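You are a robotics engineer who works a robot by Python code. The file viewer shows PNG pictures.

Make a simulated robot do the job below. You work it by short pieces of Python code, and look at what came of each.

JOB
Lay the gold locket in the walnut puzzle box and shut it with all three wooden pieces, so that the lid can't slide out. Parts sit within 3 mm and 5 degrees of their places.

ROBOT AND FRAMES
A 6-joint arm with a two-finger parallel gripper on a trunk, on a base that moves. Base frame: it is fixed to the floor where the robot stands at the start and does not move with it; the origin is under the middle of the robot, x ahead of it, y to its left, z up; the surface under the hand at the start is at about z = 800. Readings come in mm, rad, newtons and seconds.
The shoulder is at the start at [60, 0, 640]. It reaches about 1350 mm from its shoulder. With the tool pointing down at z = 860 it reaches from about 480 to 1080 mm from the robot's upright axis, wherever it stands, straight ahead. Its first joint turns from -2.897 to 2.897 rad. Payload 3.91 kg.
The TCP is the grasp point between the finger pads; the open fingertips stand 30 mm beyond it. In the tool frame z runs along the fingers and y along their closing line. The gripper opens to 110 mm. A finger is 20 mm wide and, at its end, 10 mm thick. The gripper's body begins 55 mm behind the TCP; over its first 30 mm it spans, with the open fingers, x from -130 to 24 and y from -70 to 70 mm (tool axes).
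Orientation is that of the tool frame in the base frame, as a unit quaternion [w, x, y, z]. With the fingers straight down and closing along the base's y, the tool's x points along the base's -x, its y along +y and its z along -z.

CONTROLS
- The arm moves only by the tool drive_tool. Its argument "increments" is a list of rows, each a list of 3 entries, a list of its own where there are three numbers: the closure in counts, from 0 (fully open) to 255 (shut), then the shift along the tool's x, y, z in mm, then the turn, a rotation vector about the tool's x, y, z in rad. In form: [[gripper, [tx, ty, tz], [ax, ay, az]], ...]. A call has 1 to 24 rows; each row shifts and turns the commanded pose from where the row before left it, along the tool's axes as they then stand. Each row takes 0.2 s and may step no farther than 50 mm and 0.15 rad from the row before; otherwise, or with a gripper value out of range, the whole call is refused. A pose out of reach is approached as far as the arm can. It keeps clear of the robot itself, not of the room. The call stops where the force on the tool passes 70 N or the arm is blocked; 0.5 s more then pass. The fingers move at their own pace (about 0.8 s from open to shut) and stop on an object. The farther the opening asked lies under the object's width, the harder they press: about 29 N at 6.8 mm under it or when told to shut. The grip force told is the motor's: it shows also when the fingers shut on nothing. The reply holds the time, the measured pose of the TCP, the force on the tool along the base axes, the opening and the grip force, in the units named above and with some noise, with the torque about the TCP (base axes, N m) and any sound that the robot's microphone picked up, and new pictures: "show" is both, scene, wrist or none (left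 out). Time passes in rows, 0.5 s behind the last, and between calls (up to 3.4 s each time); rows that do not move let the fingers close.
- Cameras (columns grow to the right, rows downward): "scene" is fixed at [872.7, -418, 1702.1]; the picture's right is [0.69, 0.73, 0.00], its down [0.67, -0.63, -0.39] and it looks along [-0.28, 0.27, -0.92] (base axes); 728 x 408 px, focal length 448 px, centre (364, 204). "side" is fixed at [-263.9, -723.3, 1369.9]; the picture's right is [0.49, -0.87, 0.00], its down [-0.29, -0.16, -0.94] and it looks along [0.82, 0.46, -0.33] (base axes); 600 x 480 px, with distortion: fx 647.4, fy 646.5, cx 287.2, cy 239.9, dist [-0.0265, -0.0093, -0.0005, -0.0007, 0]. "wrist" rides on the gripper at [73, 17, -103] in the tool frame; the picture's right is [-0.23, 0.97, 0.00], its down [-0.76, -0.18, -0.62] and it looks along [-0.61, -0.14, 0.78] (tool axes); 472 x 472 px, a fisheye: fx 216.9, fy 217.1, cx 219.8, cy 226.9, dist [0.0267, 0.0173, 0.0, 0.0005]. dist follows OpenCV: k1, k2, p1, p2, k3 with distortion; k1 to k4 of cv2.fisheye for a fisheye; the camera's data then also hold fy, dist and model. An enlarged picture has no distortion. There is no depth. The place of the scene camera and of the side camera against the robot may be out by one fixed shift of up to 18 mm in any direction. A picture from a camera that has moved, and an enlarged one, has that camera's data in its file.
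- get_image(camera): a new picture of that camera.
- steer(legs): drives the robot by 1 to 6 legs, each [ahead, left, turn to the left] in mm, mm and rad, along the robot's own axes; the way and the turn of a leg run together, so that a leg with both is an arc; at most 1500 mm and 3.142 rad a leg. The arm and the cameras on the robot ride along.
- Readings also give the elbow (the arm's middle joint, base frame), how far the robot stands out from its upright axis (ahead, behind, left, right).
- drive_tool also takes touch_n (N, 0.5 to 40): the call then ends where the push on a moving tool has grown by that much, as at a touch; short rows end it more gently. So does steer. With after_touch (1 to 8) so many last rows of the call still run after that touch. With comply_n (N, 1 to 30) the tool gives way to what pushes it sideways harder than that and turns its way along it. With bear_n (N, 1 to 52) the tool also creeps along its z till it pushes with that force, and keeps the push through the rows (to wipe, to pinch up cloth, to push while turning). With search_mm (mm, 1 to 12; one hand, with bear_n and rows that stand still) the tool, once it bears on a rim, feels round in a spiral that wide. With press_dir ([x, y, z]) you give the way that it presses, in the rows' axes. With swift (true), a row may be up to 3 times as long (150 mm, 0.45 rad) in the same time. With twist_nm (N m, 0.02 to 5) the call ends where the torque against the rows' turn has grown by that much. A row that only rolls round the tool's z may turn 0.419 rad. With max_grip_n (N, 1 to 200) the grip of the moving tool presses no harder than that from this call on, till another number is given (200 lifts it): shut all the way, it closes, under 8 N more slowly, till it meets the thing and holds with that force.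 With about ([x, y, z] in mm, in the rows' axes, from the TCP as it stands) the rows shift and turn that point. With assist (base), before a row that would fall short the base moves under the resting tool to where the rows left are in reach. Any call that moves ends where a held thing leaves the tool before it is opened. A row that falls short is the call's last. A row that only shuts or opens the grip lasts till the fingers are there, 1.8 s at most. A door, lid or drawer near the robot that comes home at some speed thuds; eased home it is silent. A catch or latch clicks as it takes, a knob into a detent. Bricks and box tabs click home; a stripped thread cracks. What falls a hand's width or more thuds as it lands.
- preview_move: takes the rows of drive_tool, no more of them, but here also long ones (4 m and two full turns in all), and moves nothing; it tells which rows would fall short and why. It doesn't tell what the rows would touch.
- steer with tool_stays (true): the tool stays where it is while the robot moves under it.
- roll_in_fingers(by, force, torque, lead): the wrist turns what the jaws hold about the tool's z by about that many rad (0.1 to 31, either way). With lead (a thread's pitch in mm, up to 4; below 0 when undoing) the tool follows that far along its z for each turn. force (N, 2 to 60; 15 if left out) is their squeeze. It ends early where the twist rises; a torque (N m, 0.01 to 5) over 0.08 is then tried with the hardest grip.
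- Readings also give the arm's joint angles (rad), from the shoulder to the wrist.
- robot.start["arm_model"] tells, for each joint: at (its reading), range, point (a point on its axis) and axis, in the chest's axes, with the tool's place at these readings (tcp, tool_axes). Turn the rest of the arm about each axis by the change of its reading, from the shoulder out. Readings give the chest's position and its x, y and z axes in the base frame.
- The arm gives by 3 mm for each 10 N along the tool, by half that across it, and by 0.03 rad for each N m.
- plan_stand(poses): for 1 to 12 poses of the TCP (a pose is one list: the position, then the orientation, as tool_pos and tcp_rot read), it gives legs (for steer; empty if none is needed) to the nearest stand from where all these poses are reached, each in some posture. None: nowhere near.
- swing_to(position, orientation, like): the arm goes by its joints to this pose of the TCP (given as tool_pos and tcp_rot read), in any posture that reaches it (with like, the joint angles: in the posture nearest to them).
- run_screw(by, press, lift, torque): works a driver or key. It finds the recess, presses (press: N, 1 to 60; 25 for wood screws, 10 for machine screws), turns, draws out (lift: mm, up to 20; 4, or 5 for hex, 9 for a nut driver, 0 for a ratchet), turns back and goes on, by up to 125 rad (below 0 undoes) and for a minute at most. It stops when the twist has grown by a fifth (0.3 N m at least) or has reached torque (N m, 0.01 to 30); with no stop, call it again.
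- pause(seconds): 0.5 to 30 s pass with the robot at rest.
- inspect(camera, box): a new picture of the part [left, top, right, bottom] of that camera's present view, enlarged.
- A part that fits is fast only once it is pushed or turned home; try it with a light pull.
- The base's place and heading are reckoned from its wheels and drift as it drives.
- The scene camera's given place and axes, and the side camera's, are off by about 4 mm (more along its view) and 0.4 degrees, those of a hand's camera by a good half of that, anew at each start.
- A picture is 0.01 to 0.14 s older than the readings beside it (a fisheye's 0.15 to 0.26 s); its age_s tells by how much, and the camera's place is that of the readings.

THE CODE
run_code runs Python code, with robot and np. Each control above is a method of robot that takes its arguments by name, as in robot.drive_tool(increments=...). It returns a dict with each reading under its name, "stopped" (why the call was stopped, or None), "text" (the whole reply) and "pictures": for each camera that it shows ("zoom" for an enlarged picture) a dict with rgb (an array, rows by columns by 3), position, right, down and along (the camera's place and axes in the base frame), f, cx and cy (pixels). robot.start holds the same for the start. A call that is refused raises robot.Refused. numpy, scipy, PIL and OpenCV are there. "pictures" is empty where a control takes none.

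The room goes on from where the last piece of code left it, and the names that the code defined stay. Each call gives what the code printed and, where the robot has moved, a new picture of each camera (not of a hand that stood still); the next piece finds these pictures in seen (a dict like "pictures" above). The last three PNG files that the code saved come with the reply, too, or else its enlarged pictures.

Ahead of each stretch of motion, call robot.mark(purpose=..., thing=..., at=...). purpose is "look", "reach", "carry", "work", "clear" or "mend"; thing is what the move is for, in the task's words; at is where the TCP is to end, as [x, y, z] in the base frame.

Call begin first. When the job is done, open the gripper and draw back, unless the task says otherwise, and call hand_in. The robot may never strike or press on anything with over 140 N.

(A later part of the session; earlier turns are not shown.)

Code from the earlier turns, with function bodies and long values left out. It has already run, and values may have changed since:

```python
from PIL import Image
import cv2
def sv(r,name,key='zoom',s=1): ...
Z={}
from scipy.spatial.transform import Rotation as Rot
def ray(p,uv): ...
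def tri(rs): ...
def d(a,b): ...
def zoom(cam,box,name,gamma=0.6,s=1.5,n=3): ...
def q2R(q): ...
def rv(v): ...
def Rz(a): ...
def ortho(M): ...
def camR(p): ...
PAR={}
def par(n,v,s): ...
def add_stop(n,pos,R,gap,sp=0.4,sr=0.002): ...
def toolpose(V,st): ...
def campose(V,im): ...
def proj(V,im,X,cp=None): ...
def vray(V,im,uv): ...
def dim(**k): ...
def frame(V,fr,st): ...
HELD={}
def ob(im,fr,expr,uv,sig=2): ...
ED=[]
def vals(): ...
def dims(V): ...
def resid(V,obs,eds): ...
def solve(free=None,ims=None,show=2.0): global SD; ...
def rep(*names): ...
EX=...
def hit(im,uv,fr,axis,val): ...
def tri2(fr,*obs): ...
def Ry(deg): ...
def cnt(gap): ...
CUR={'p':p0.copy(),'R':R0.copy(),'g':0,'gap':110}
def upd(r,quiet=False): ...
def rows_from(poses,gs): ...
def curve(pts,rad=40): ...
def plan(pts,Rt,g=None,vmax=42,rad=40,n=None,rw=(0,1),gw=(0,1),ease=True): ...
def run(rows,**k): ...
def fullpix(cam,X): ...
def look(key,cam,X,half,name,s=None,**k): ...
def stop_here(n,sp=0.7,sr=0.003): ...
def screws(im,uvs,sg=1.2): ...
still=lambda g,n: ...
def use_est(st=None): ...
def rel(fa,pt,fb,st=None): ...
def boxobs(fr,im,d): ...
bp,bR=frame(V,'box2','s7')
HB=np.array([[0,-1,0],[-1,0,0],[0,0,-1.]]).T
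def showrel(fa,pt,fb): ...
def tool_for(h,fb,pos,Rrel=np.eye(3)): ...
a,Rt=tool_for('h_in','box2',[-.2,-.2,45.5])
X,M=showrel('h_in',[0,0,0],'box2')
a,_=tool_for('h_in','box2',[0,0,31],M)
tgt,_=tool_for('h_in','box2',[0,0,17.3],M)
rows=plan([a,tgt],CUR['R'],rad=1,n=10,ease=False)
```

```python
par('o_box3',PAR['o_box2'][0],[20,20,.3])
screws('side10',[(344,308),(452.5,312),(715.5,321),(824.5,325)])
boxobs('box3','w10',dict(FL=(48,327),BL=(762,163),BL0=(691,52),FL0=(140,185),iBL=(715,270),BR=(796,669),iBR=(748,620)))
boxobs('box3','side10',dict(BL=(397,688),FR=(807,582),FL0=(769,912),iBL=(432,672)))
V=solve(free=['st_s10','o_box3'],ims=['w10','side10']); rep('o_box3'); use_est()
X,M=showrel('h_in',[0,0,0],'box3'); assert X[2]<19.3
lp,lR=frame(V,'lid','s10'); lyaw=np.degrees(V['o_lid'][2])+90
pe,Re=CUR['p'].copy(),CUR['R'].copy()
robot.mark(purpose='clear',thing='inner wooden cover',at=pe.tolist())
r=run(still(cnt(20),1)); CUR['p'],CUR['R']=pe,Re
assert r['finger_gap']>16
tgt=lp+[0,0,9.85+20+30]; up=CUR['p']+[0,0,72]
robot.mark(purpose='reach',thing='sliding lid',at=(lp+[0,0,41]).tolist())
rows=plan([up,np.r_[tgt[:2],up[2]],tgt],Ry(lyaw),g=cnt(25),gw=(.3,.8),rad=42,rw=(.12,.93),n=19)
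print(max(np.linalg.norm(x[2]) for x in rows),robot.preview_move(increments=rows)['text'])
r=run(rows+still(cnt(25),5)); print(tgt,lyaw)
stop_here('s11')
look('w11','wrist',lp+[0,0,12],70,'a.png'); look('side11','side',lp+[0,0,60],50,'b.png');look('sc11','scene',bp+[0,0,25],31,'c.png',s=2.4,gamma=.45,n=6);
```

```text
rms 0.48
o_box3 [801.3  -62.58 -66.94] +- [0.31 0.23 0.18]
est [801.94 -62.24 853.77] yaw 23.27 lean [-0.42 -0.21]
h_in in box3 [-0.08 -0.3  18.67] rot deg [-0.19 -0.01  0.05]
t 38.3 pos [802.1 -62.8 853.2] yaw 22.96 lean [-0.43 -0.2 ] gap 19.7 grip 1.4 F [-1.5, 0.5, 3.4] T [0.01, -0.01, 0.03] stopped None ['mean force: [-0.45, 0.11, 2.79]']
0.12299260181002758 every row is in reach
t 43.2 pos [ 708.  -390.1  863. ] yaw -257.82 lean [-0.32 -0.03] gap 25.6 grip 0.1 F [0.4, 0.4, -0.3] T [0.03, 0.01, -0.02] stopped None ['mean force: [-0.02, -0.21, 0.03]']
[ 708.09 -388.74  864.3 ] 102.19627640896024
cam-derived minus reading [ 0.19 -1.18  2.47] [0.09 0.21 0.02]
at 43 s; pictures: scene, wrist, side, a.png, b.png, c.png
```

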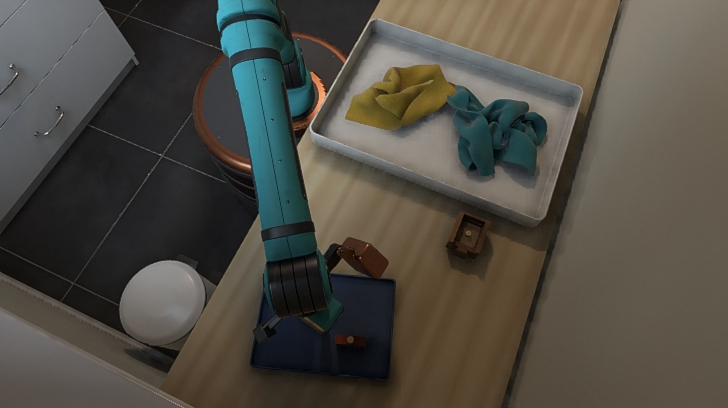

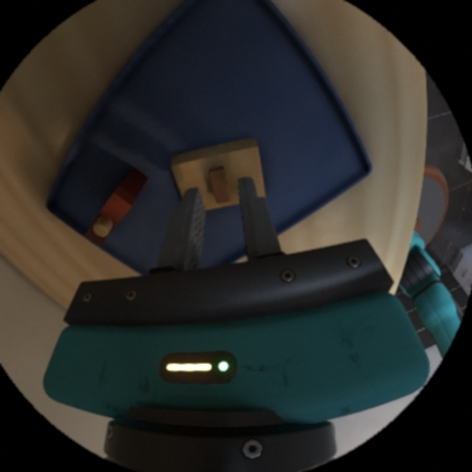

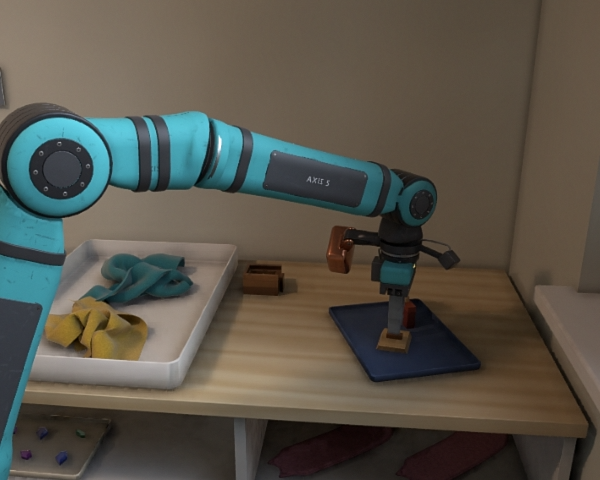

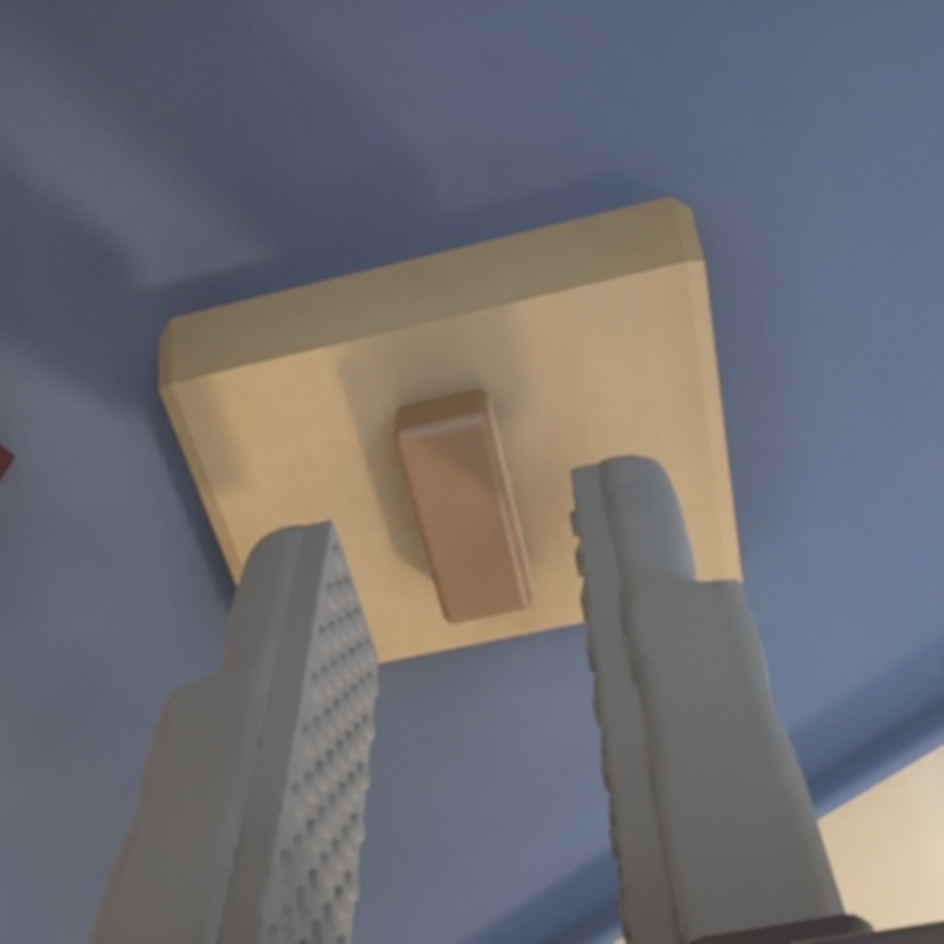

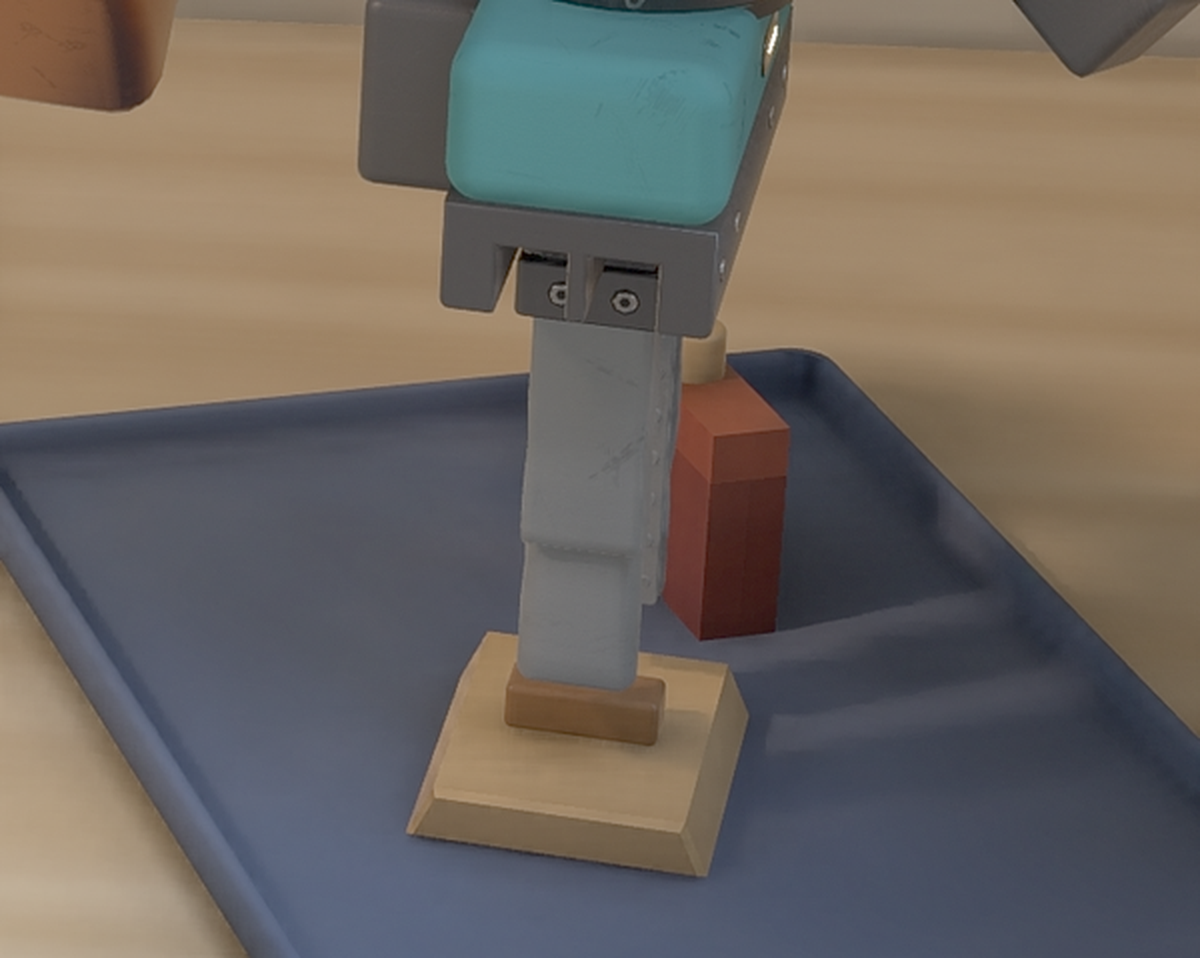

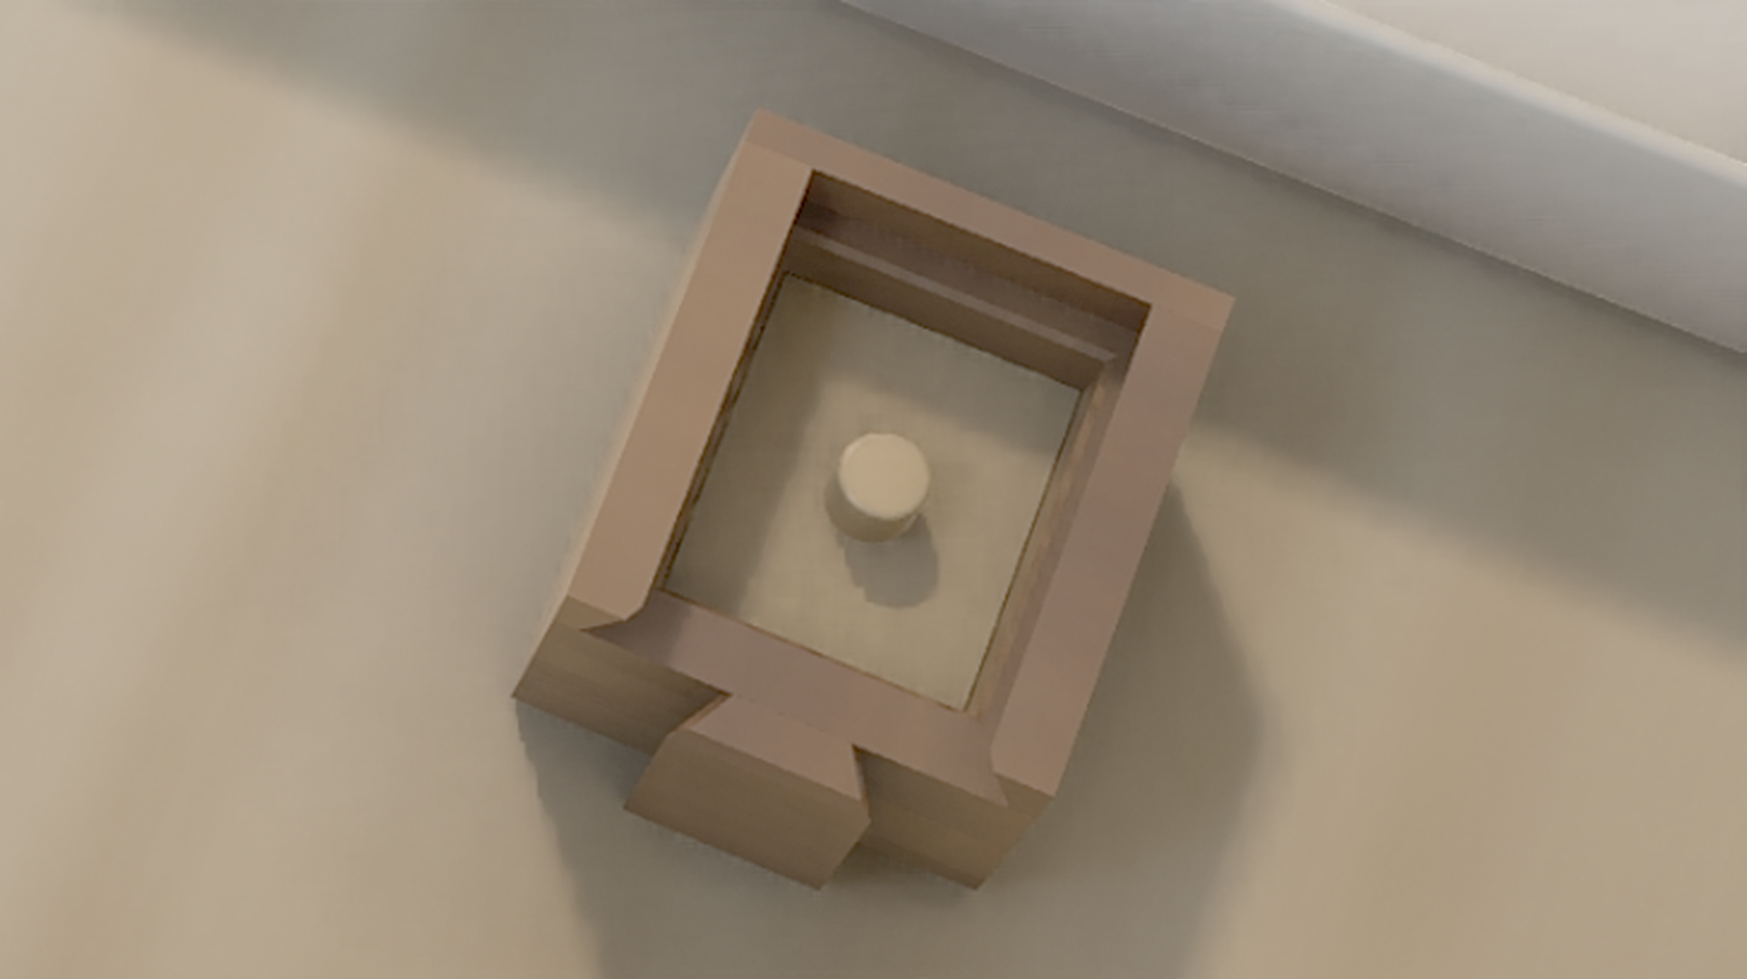

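```python
par('o_box4',PAR['o_box3'][0],[20,20,.3])
boxobs('box4','sc11',dict(BL=(758,107),BR=(1235,298),FR=(1054,796),FL=(568,595),FL0=(511,695),FR0=(980,889),iBL=(813,170),iBR=(1152,304),dL0=(624,807),dR0=(821,889)))
for im,k,uv in [('w11','l_B',(171,385)),('w11','l_L',(687,261)),('side11','l_R',(487,632)),('side11','l_B',(728,664)),('side11','k_BL',(790,429))]: ob(im,*EX[k],uv)
ob('side11','tool','fx,g+fy,fz',(624.5,301.5),1.2); ob('side11','tool','-fx,g+fy,fz',(561,294),1.5)
ob('side11','tool','sx,sy2,sz',(722,267),2); ob('side11','tool','sx,sy1,sz',(738,221),2)
for im,ex,uv,sg in [('w11','px,g+py,pz',(570,470),2),('w11','px,-g-py,pz',(331,519),2)]: ob(im,'tool',ex,uv,sg)
dim(lB=54)
for im,ex,uv in [('w11','lL/2,-lB/2,0',(172,318)),('w11','-lL/2,-lB/2,0',(671,196)),('sc_lid','-lL/2,lB/2,0',(819,152)),('sc_lid','lL/2,lB/2,0',(1226,440)),('sc_lid','lL/2,-lB/2,0',(966,812)),('sc_lid','-lL/2,-lB/2,0',(556,512))]: ob(im,'lid',ex,uv)
V=solve(); rep('wrist','st_s11','o_box4','d_lB'); use_est(); print(rel('tool',[0,0,30],'lid')[0])
print('cover knob',hit('sc11',(884,476),'box4',0,0),'corner',hit('sc11',(1083,390),'box4',0,-25.6))
lp,lR=frame(V,'lid','s11'); lyaw=np.degrees(V['o_lid'][2])+90
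tgt=lp+[0,0,9.85+1.6+30]
assert np.linalg.norm((tgt-CUR['p'])[:2])<4
rows=plan([tgt],Ry(lyaw),n=5)
r=run(rows+still(CUR['g'],3),touch_n=5); print(tgt)
stop_here('s12')
look('w12','wrist',lp+[0,0,12],70,'a.png'); look('side12','side',lp+[0,0,60],50,'b.png');
```

```text
rms 0.55
  out side_box box L/2+dl,-dw/2,0 [ 0.11 -4.78]
  out w1_in in -iL/2,iW/2,iH [2.86 4.73]
wrist [ 1.77  1.41 -0.31  0.24  0.05  0.06] +- [0.17 0.11 0.35 0.04 0.06 0.05]
st_s11 [-0.31  1.7  -1.35 -0.05 -0.1  -0.03] +- [0.33 0.3  0.33 0.11 0.15 0.14]
o_box4 [801.38 -62.76 -67.08] +- [0.27 0.25 0.12]
d_lB [53.84] +- [0.22]
est [ 707.87 -389.58  864.12] yaw -257.83 lean [-0.43 -0.  ]
[-0.51 -0.4  29.58]
cover knob [ 0.    0.06 30.93] corner [-25.6   20.53  21.42]
t 45.0 pos [ 709.9 -390.1  845.7] yaw -257.82 lean [0.39 0.12] gap 25.6 grip 0.0 F [1.2, 0.1, 0.6] T [0.0, 0.0, 0.0] stopped None ['mean force: [-0.15, 0.09, -0.21]']
[ 708.07 -389.08  845.99]
cam-derived minus reading [-0.31 -1.26  1.2 ] [0.11 0.09 0.08]
at 45 s; pictures: scene, wrist, side, a.png, b.png
```

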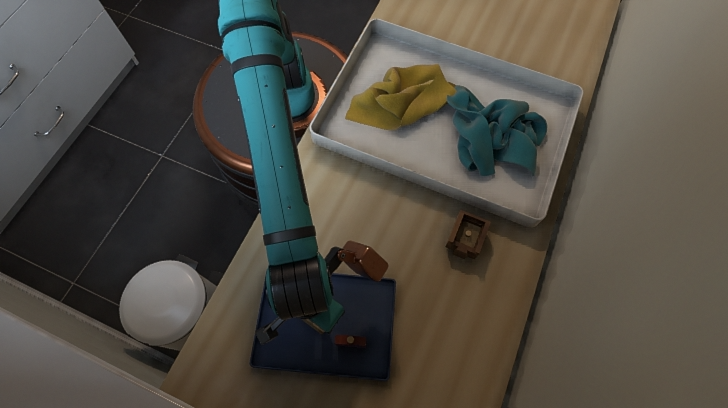

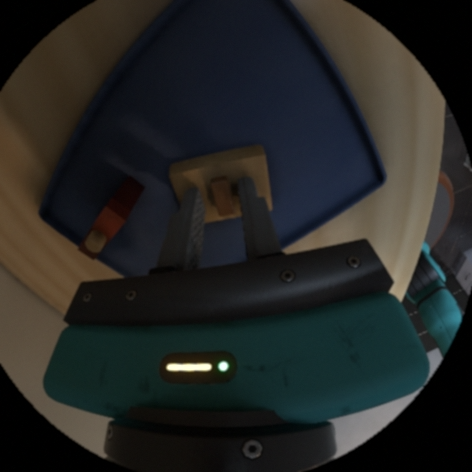

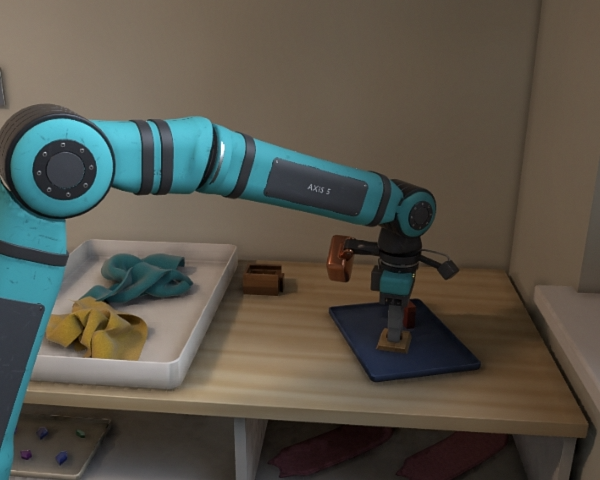

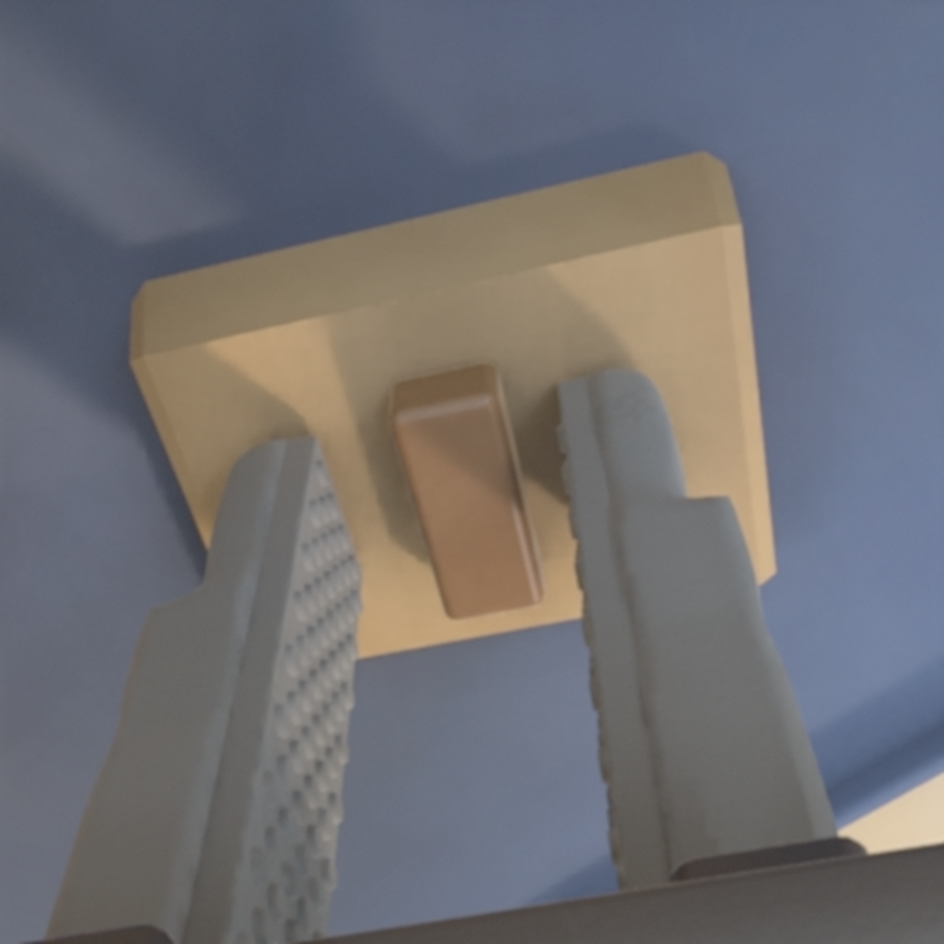

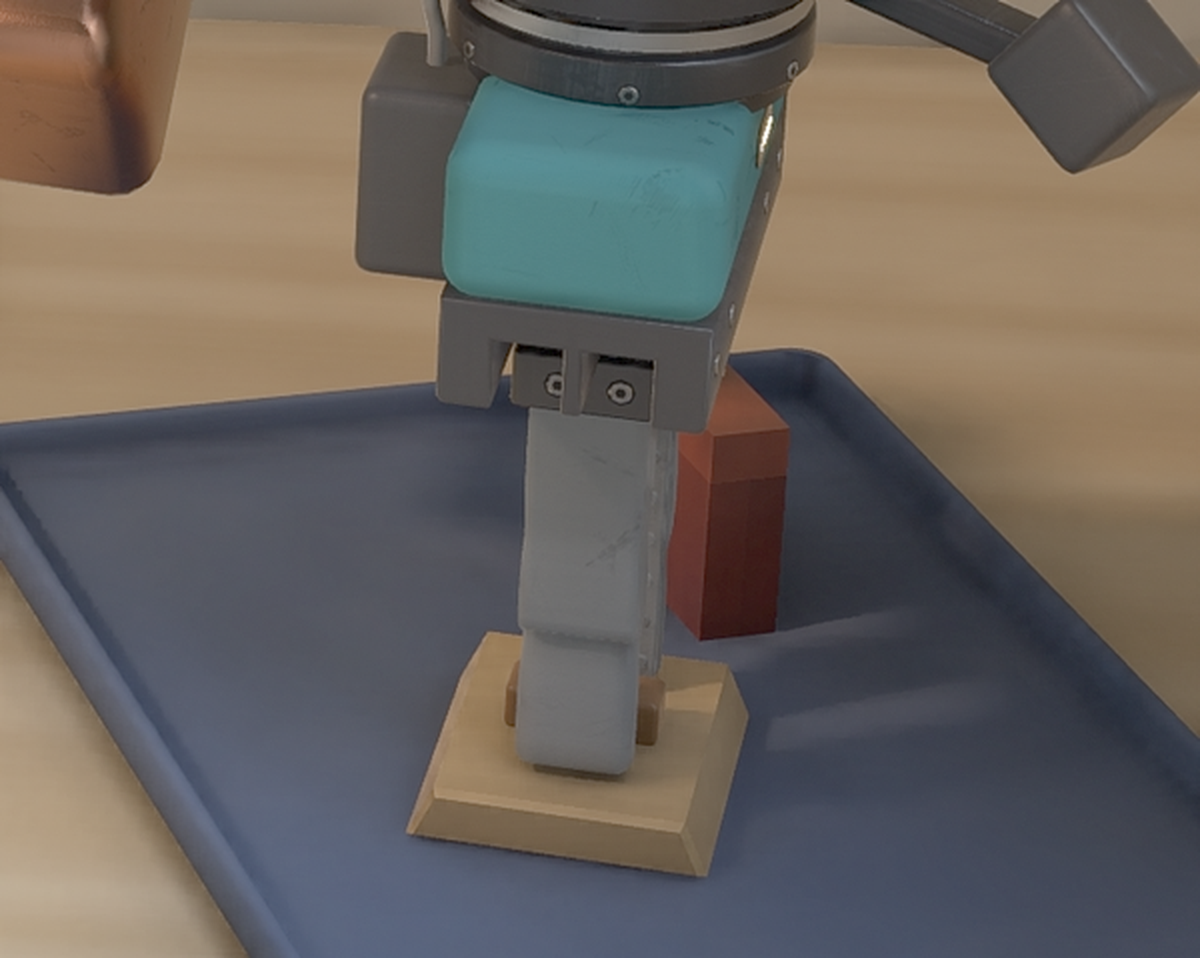

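```python
for im,k,uv in [('w12','l_B',(141,358)),('w12','l_L',(724,225))]: ob(im,*EX[k],uv)
for im,ex,uv in [('w12','lL/2,-lB/2,0',(145,283)),('w12','-lL/2,-lB/2,0',(705,151))]: ob(im,'lid',ex,uv)
ob('side12','tool','fx,g+fy,fz',(620.5,393),1.2); ob('side12','tool','-fx,g+fy,fz',(557,385),1.5)
V=solve(free=['st_s12'],ims=['w12','side12']); use_est(); print(rel('tool',[0,0,30],'lid')[0]); pe,Re=CUR['p'].copy(),CUR['R'].copy()
X,M=rel('lid',[0,0,0],'tool'); print(X)
HELD['h_lid']=HB; par('h_lid',[X[0],0,X[2],0,0,0],[2,2,2,.03,.03,.03])
r=run(still(255,2),max_grip_n=24)
assert 8<r['finger_gap']<14
CUR['p'],CUR['R']=pe,Re
bp,bR=frame(V,'box4','s12')
tgt,Rt=tool_for('h_lid','box4',[44+4+33.4,0,34.5]); a,_=tool_for('h_lid','box4',[44+4+33.4+35,0,34.5]); fin,_=tool_for('h_lid','box4',[2.6,0,33.2])
robot.mark(purpose='carry',thing='sliding lid',at=tgt.tolist())
up=CUR['p']+[0,0,68]
rows=plan([up,np.r_[(up[:2]*.35+a[:2]*.65),up[2]-8],a,tgt],Rt,rad=40,rw=(.1,.88),n=19)
print(max(np.linalg.norm(x[2]) for x in rows))
r=run(rows+still(255,5)); print(tgt)
stop_here('s13')
c=bp+bR@[45,0,38]
look('w13','wrist',c,92,'a.png',gamma=.5,s=2.5); look('side13','side',c+[0,0,35],48,'b.png');look('sc13','scene',c,36,'c.png',s=2.4);
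```

```text
rms 0.54
est [ 709.64 -389.38  846.32] yaw -257.83 lean [0.27 0.14]
[ 1.63 -0.59 11.78]
[-0.57  1.69 41.78]
t 46.0 pos [ 710.1 -390.3  845.5] yaw -257.82 lean [ 0.5  -0.11] gap 11.1 grip 22.4 F [-0.1, -0.1, 1.0] T [0.03, -0.02, 0.02] stopped None ['mean force: [-0.26, 0.05, -0.16]']
0.1282411201604228
t 50.9 pos [ 830.5 -137.2  876.2] yaw 23.07 lean [ 0.29 -0.29] gap 11.1 grip 22.4 F [-0.4, 0.7, -0.3] T [0.02, 0.0, 0.01] stopped None ['mean force: [-0.24, 0.01, -0.22]']
[ 832.55 -137.95  877.42]
cam-derived minus reading [0.03 1.51 0.3 ] [ 0.15 -0.2   0.11]
at 51 s; pictures: scene, wrist, side, a.png, b.png, c.png
```

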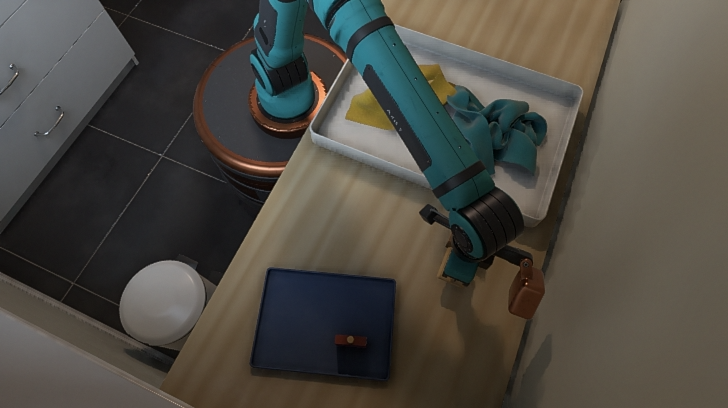

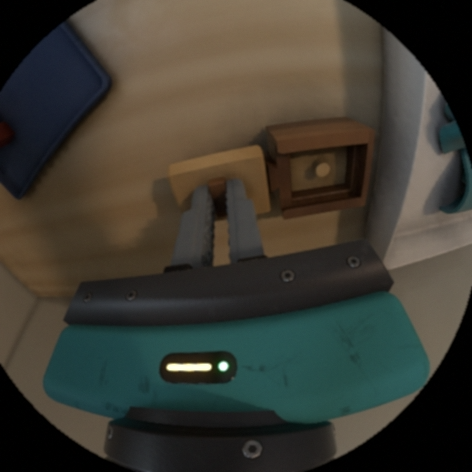

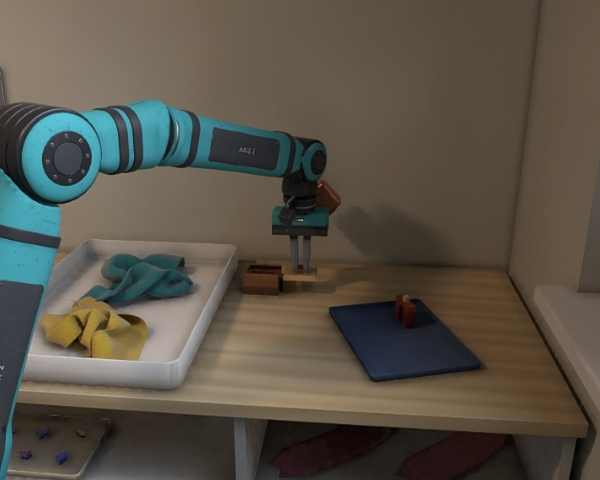

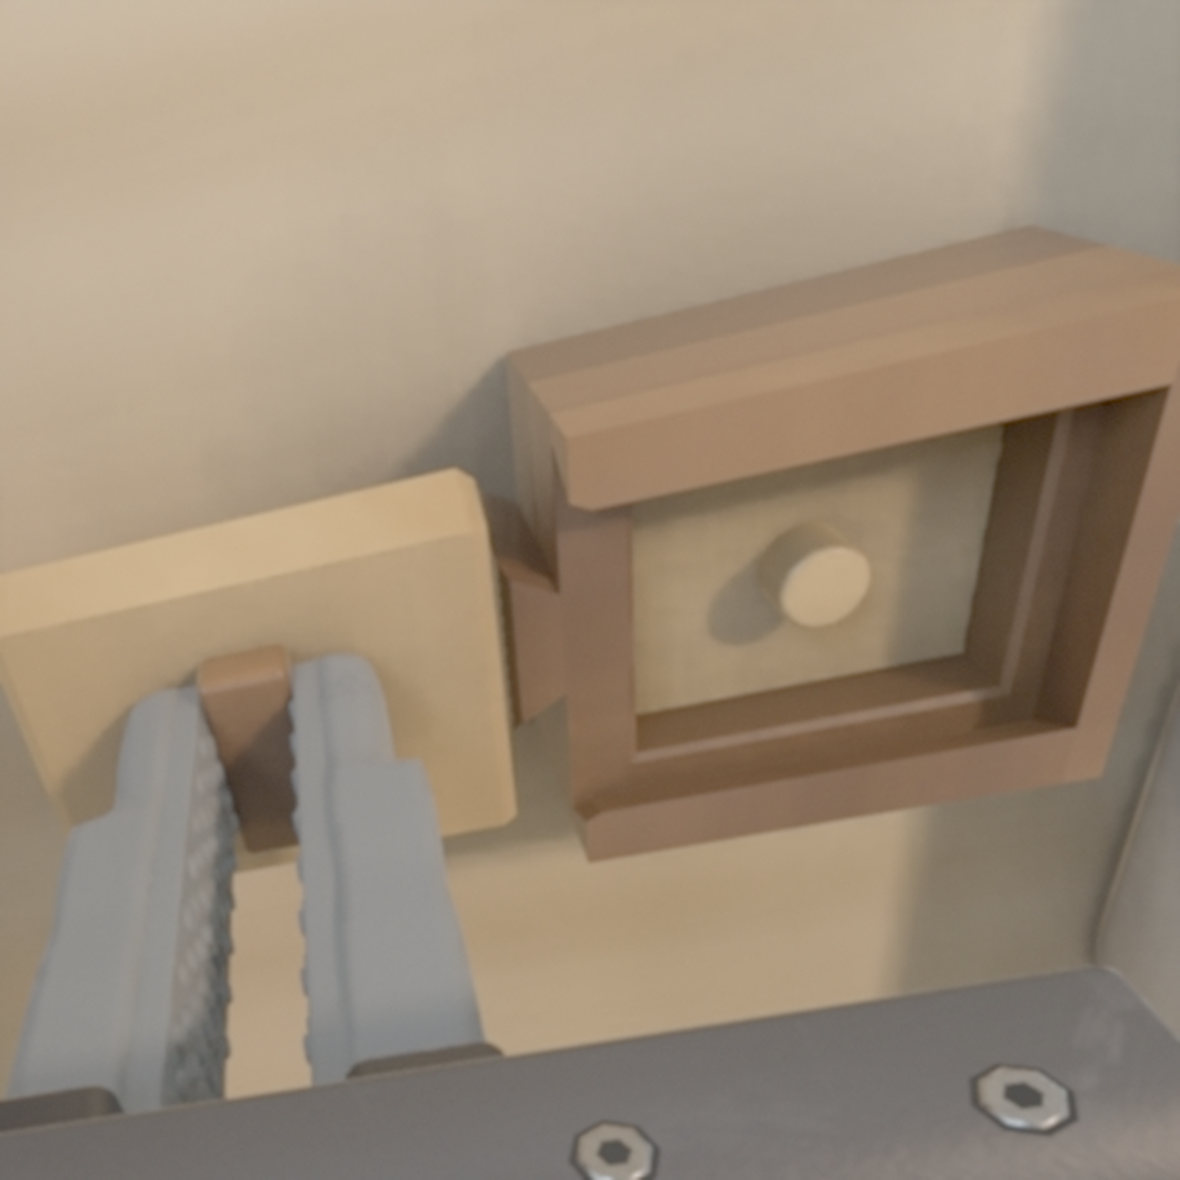

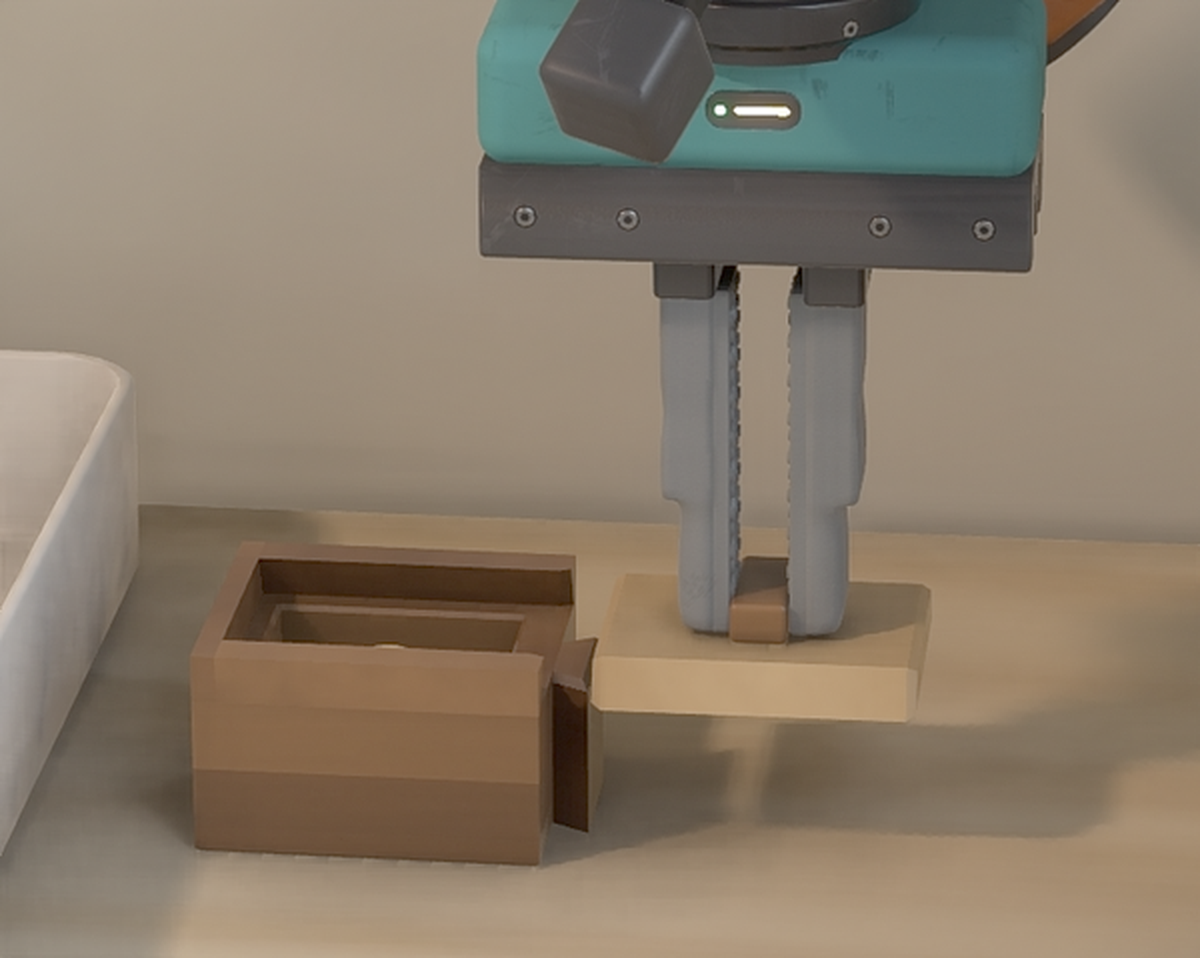

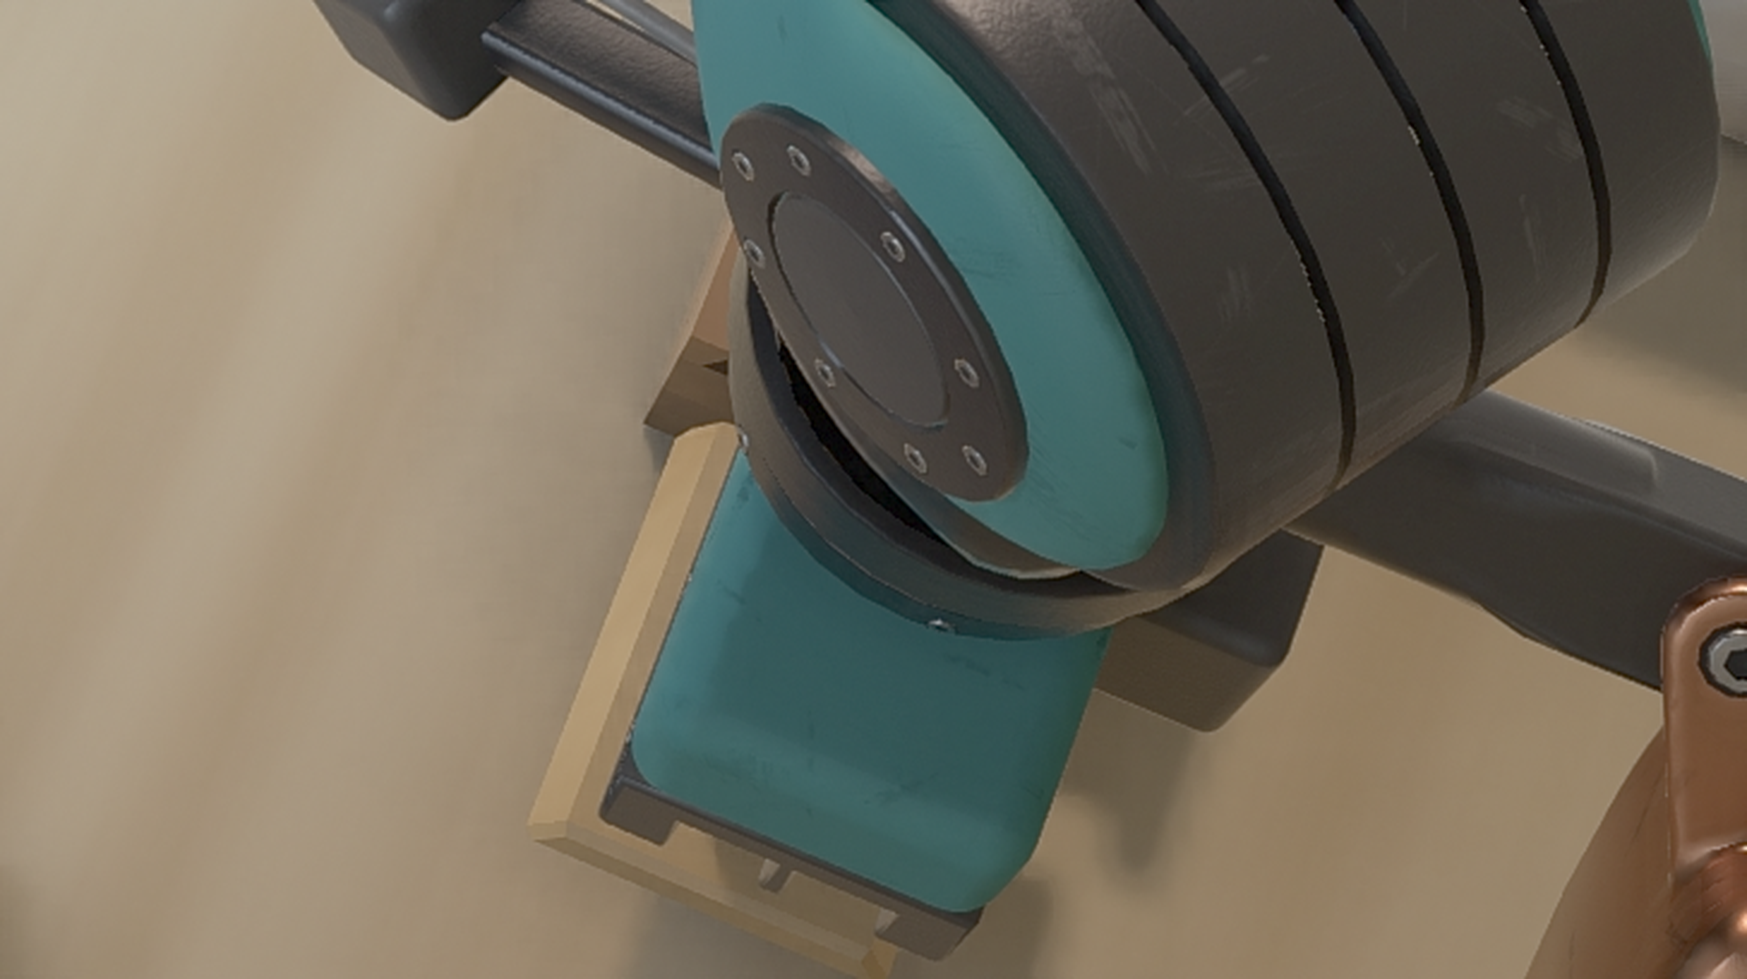

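```python
screws('side13',[(525,216),(627.5,219),(880,226.5),(984,230)])
boxobs('box4','w13',dict(FL=(568,437),FL0=(507,353),BL0=(1032,226),iBL=(1170,385),BR=(1102,777),iBR=(1077,725),FR=(589,861)))
boxobs('box4','side13',dict(BL=(192,656),FR=(576,556),FL0=(540,865),iBL=(225,640),BR=(242,542),iBR=(260,560)))
ob('w13','h_lid','-lL/2,-lB/2,0',(456,467)); ob('w13','h_lid','-lL/2,-lW/2,lH',(471,533),3)
ob('side13','h_lid','lL/2,-lB/2,0',(907,722));ob('side13','h_lid','lL/2,-lW/2,lH',(909,668)); ob('side13','h_lid','-lL/2,lW/2,lH',(627,574)); ob('side13','h_lid','lL/2,lW/2,lH',(922,584))
ob('sc13','h_lid','lL/2,-lB/2,0',(528,826));ob('sc13','h_lid','-lL/2,-lB/2,0',(675,438));ob('sc13','h_lid','lL/2,-lW/2,lH',(566,821))
V=solve(); rep('st_s13','h_lid','o_box4'); showrel('h_lid',[-33.4,0,0],'box4')
from scipy.ndimage import map_coordinates,gaussian_filter1d
def edge(im,fr,expr,t=(.08,.92),w=3.5,n=5,sig=None):
    V=vals(); I=Z[im]; D=dims(V); p,R=frame(V,fr,I['stop']); ex=compile(expr,'e','eval')
    a,b=proj(V,I,p+np.array(eval(ex,{},D),float)@R.T)/I['s']; d=(b-a)/np.linalg.norm(b-a); nn=np.array([-d[1],d[0]])
    offs=np.arange(-w-3,w+3.01,.25); pts=[];os_=[]; tt=np.linspace(t[0],t[1],n+1); A=255*(I['rgbf']/255)
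    for i in range(n):
        ts=np.linspace(tt[i],tt[i+1],16); Q=(a+np.outer(ts,b-a))[:,None,:]+offs[None,:,None]*nn
        if Q.min()<1 or Q[...,0].max()>A.shape[1]-1 or Q[...,1].max()>A.shape[0]-1: continue
        pr=np.stack([map_coordinates(A[...,c],[Q[...,1]-.5,Q[...,0]-.5],order=1).mean(0) for c in range(3)],1)
        g=np.linalg.norm(gaussian_filter1d(pr,3,axis=0,order=1),axis=1)*4; m=np.abs(offs)<=w; j=np.argmax(g*m)
        if abs(offs[j])>=w-.1 or g[j]<0.8: continue
        o=offs[j]+.25*.5*(g[j-1]-g[j+1])/(g[j-1]-2*g[j]+g[j+1]); pts.append((a+ts.mean()*(b-a)+o*nn)*I['s']); os_.append(o)
    ED[:]=[e for e in ED if not(e[0]==im and e[1]==fr and e[5]==expr)]
    if len(pts)>=2: ED.append((im,fr,ex,np.array(pts),sig or 0.5*I['s'],expr))
    return np.round(os_,1)
def overlay(im,name):
    V=vals(); I=Z[im]; D=dims(V); A=np.array(I['im']).copy()
    for e in ED:
        if e[0]==im:
            p,R=frame(V,e[1],I['stop']); a,b=proj(V,I,p+np.array(eval(e[2],{},D),float)@R.T)
            cv2.line(A,tuple(np.round((a-.5)*16).astype(int)),tuple(np.round((b-.5)*16).astype(int)),(0,255,0),1,cv2.LINE_AA,4)
            for q in e[3]: cv2.circle(A,tuple(np.round(q-.5).astype(int)),3,(255,0,0),1)
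    Image.fromarray(A).save(name)
E=dict(nb='(-L/2,-W/2,0),(L/2,-W/2,0)',nt='(-L/2,-W/2,H),(L/2,-W/2,H)',ni='(-L/2+tb,-Wi/2,H),(L/2-3,-Wi/2,H)',fi='(-L/2+tb,Wi/2,H),(L/2-3,Wi/2,H)',ft='(-L/2,W/2,H),(L/2,W/2,H)',
 bi='(-L/2+tb,-Wi/2,H),(-L/2+tb,Wi/2,H)',bt='(-L/2,-W/2,H),(-L/2,W/2,H)',vBL='(-L/2,-W/2,0),(-L/2,-W/2,H)',vFL='(L/2,-W/2,0),(L/2,-W/2,H)',
 lnb='(-lL/2,-lB/2,0),(lL/2,-lB/2,0)',lnt='(-lL/2,-lW/2,lH),(lL/2,-lW/2,lH)',lft='(-lL/2,lW/2,lH),(lL/2,lW/2,lH)',lfb='(-lL/2,lB/2,0),(lL/2,lB/2,0)',
 gl='(-L/2+tb,-W/2,Hg),(L/2,-W/2,Hg)',gf='(-L/2+tb+8,Wg/2,Hg),(L/2-3,Wg/2,Hg)')
dim(Hg=33.15,Wg=54.4)
def edges(im,fr,names,**k):
    for n in names:
        n,t=n if isinstance(n,tuple) else (n,(.08,.92))
        print(im,n,edge(im,fr,E[n],t,**k))
look('side13b','side',bp+bR@[42,0,30],32,None,n=6)
look('w13l','wrist',bp+bR@[80,0,40],58,None,n=6); look('w13b','wrist',bp+bR@[0,0,30],58,None,n=6)
edges('side13b','box4',['nt','ni','fi','ft','vBL','vFL','gl','gf']); edges('side13b','h_lid',['lnb','lnt',('lft',(.78,.98))])
edges('w13b','box4',['nb','nt','ni','fi','ft','bi','bt']); edges('w13l','h_lid',['lnb','lnt',('lft',(.01,.1))])
edges('sc13','h_lid',['lnb','lnt']); edges('sc11','box4',['ni','fi','ft','bi','bt']); edges('sc_lid','lid',['lnb','lnt','lft','lfb'])
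V=solve(); rep('st_s13','h_lid','o_box4'); showrel('h_lid',[-33.4,0,0],'box4'); print({k:round(float(v),2) for k,v in dims(V).items()})
overlay('side13b','a.png');overlay('w13l','b.png');overlay('w13b','c.png')
```

```text
rms 0.54
  out side_box box L/2+dl,-dw/2,0 [ 0.25 -4.74]
  out w1_in in -iL/2,iW/2,iH [2.84 4.74]
st_s13 [-0.13 -0.9  -0.07 -0.14  0.03  0.01] +- [0.28 0.25 0.26 0.07 0.12 0.11]
h_lid [-0.62  0.01 41.31 -0.29  0.2  -0.07] +- [0.27 0.18 0.46 0.43 0.55 0.27]
o_box4 [801.4  -62.79 -67.07] +- [0.25 0.23 0.1 ]
h_lid in box4 [46.17 -1.38 33.91] rot deg [ 0.12 -0.14  0.33]
side13b nt [-0.3 -0.3 -0.3 -0.5 -0.5]
side13b ni [-0.3 -0.4 -1.7 -0.4 -0.3]
side13b fi [-0.6 -0.8 -0.7 -0.8 -0.8]
side13b ft [-0.8 -0.6 -0.7 -0.6 -0.7]
side13b vBL []
side13b vFL [-0.8 -0.4 -0.2 -0.2 -0. ]
side13b gl [ 0.3  0.1  0.   0.1 -0.1]
side13b gf [-0.6 -0.4 -0.6 -0.5 -0.5]
side13b lnb [0.5 0.4 0.3 0.3 0.2]
side13b lnt [-0.1 -0.  -0.2 -0.2 -0.3]
side13b lft [-0.7 -0.8 -0.7 -0.9 -0.8]
w13b nb [0.3 0.2 0.2 0.2 0.2]
w13b nt [0.1 0.1 0.1 0.1 0.1]
w13b ni [0.3 0.4 0.5 0.5 0.5]
w13b fi [-0.7 -0.8 -0.8 -0.9 -0.9]
w13b ft [-0.6 -0.3 -0.3 -0.3 -0.4]
w13b bi [-0.3 -0.3 -0.3 -0.2 -0.1]
w13b bt [-0.2 -0.1 -0.  -0.   0. ]
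w13l lnb [-0.2 -0.2 -0.2 -0.1 -0.1]
w13l lnt [-0.9 -0.8 -0.8 -0.7 -0.7]
w13l lft [-1.1 -1.1 -1.2 -1.1 -1.1]
sc13 lnb [-0.2 -0.1  0.   0.1  0.2]
sc13 lnt [-0.4 -0.3 -0.3 -0.2 -0.1]
sc11 ni [0.6 0.7 0.7 0.7 0.8]
sc11 fi [-0.6 -0.7 -0.7 -0.7 -0.6]
sc11 ft [-0.3 -0.7 -0.2 -0.2 -0.2]
sc11 bi [-0.3 -0.3 -0.2 -0.2 -0.1]
sc11 bt [-0.1 -0.   0.   0.1  0.2]
sc_lid lnb [0.6 0.7 0.7 0.8 0.9]
sc_lid lnt [0.5 0.5 0.6 0.6 0.7]
sc_lid lft [-0.2 -0.1 -0.  -0.   0.1]
sc_lid lfb [-0.2 -0.2 -0.1 -0.1 -0.1]
rms 0.53
  out side_box box L/2+dl,-dw/2,0 [ 0.2  -5.16]
  out w1_in in -iL/2,iW/2,iH [2.95 4.8 ]
  out side13b box4 (-L/2+tb,-Wi/2,H),(L/2-3,-Wi/2,H) [-0.05 -0.16 -2.76 -0.31 -0.11]
st_s13 [-0.13 -0.84 -0.16 -0.11  0.04 -0.02] +- [0.22 0.21 0.22 0.06 0.07 0.07]
h_lid [-0.78 -0.04 41.33 -0.11  0.1   0.02] +- [0.12 0.14 0.35 0.16 0.14 0.12]
o_box4 [801.42 -62.73 -67.11] +- [0.24 0.22 0.07]
h_lid in box4 [46.19 -1.13 33.7 ] rot deg [ 0.22 -0.3   0.25]
{'zt': 801.14, 'ztr': 3.3, 'L': 71.9, 'W': 63.98, 'H': 43.15, 'tb': 5.19, 'Wi': 45.51, 'dl': 8.12, 'dw': 27.0, 'kT': 15.61, 'kW': 56.0, 'kH': 43.4, 'kK': 9.86, 'iL': 51.32, 'iW': 41.04, 'iH': 3.71, 'iK': 9.95, 'lL': 62.75, 'lW': 45.02, 'lH': 10.06, 'oH': 8.14, 'sx': 23.22, 'sy1': 25.21, 'sy2': 45.96, 'sz': -64.31, 'px': 9.67, 'py': 0.78, 'pz': 29.78, 'fx': 5.5, 'fy': 16.72, 'fz': -48.86, 'lB': 54.1, 'Hg': 33.09, 'Wg': 55.1}
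at 51 s; pictures: a.png, b.png, c.png
```

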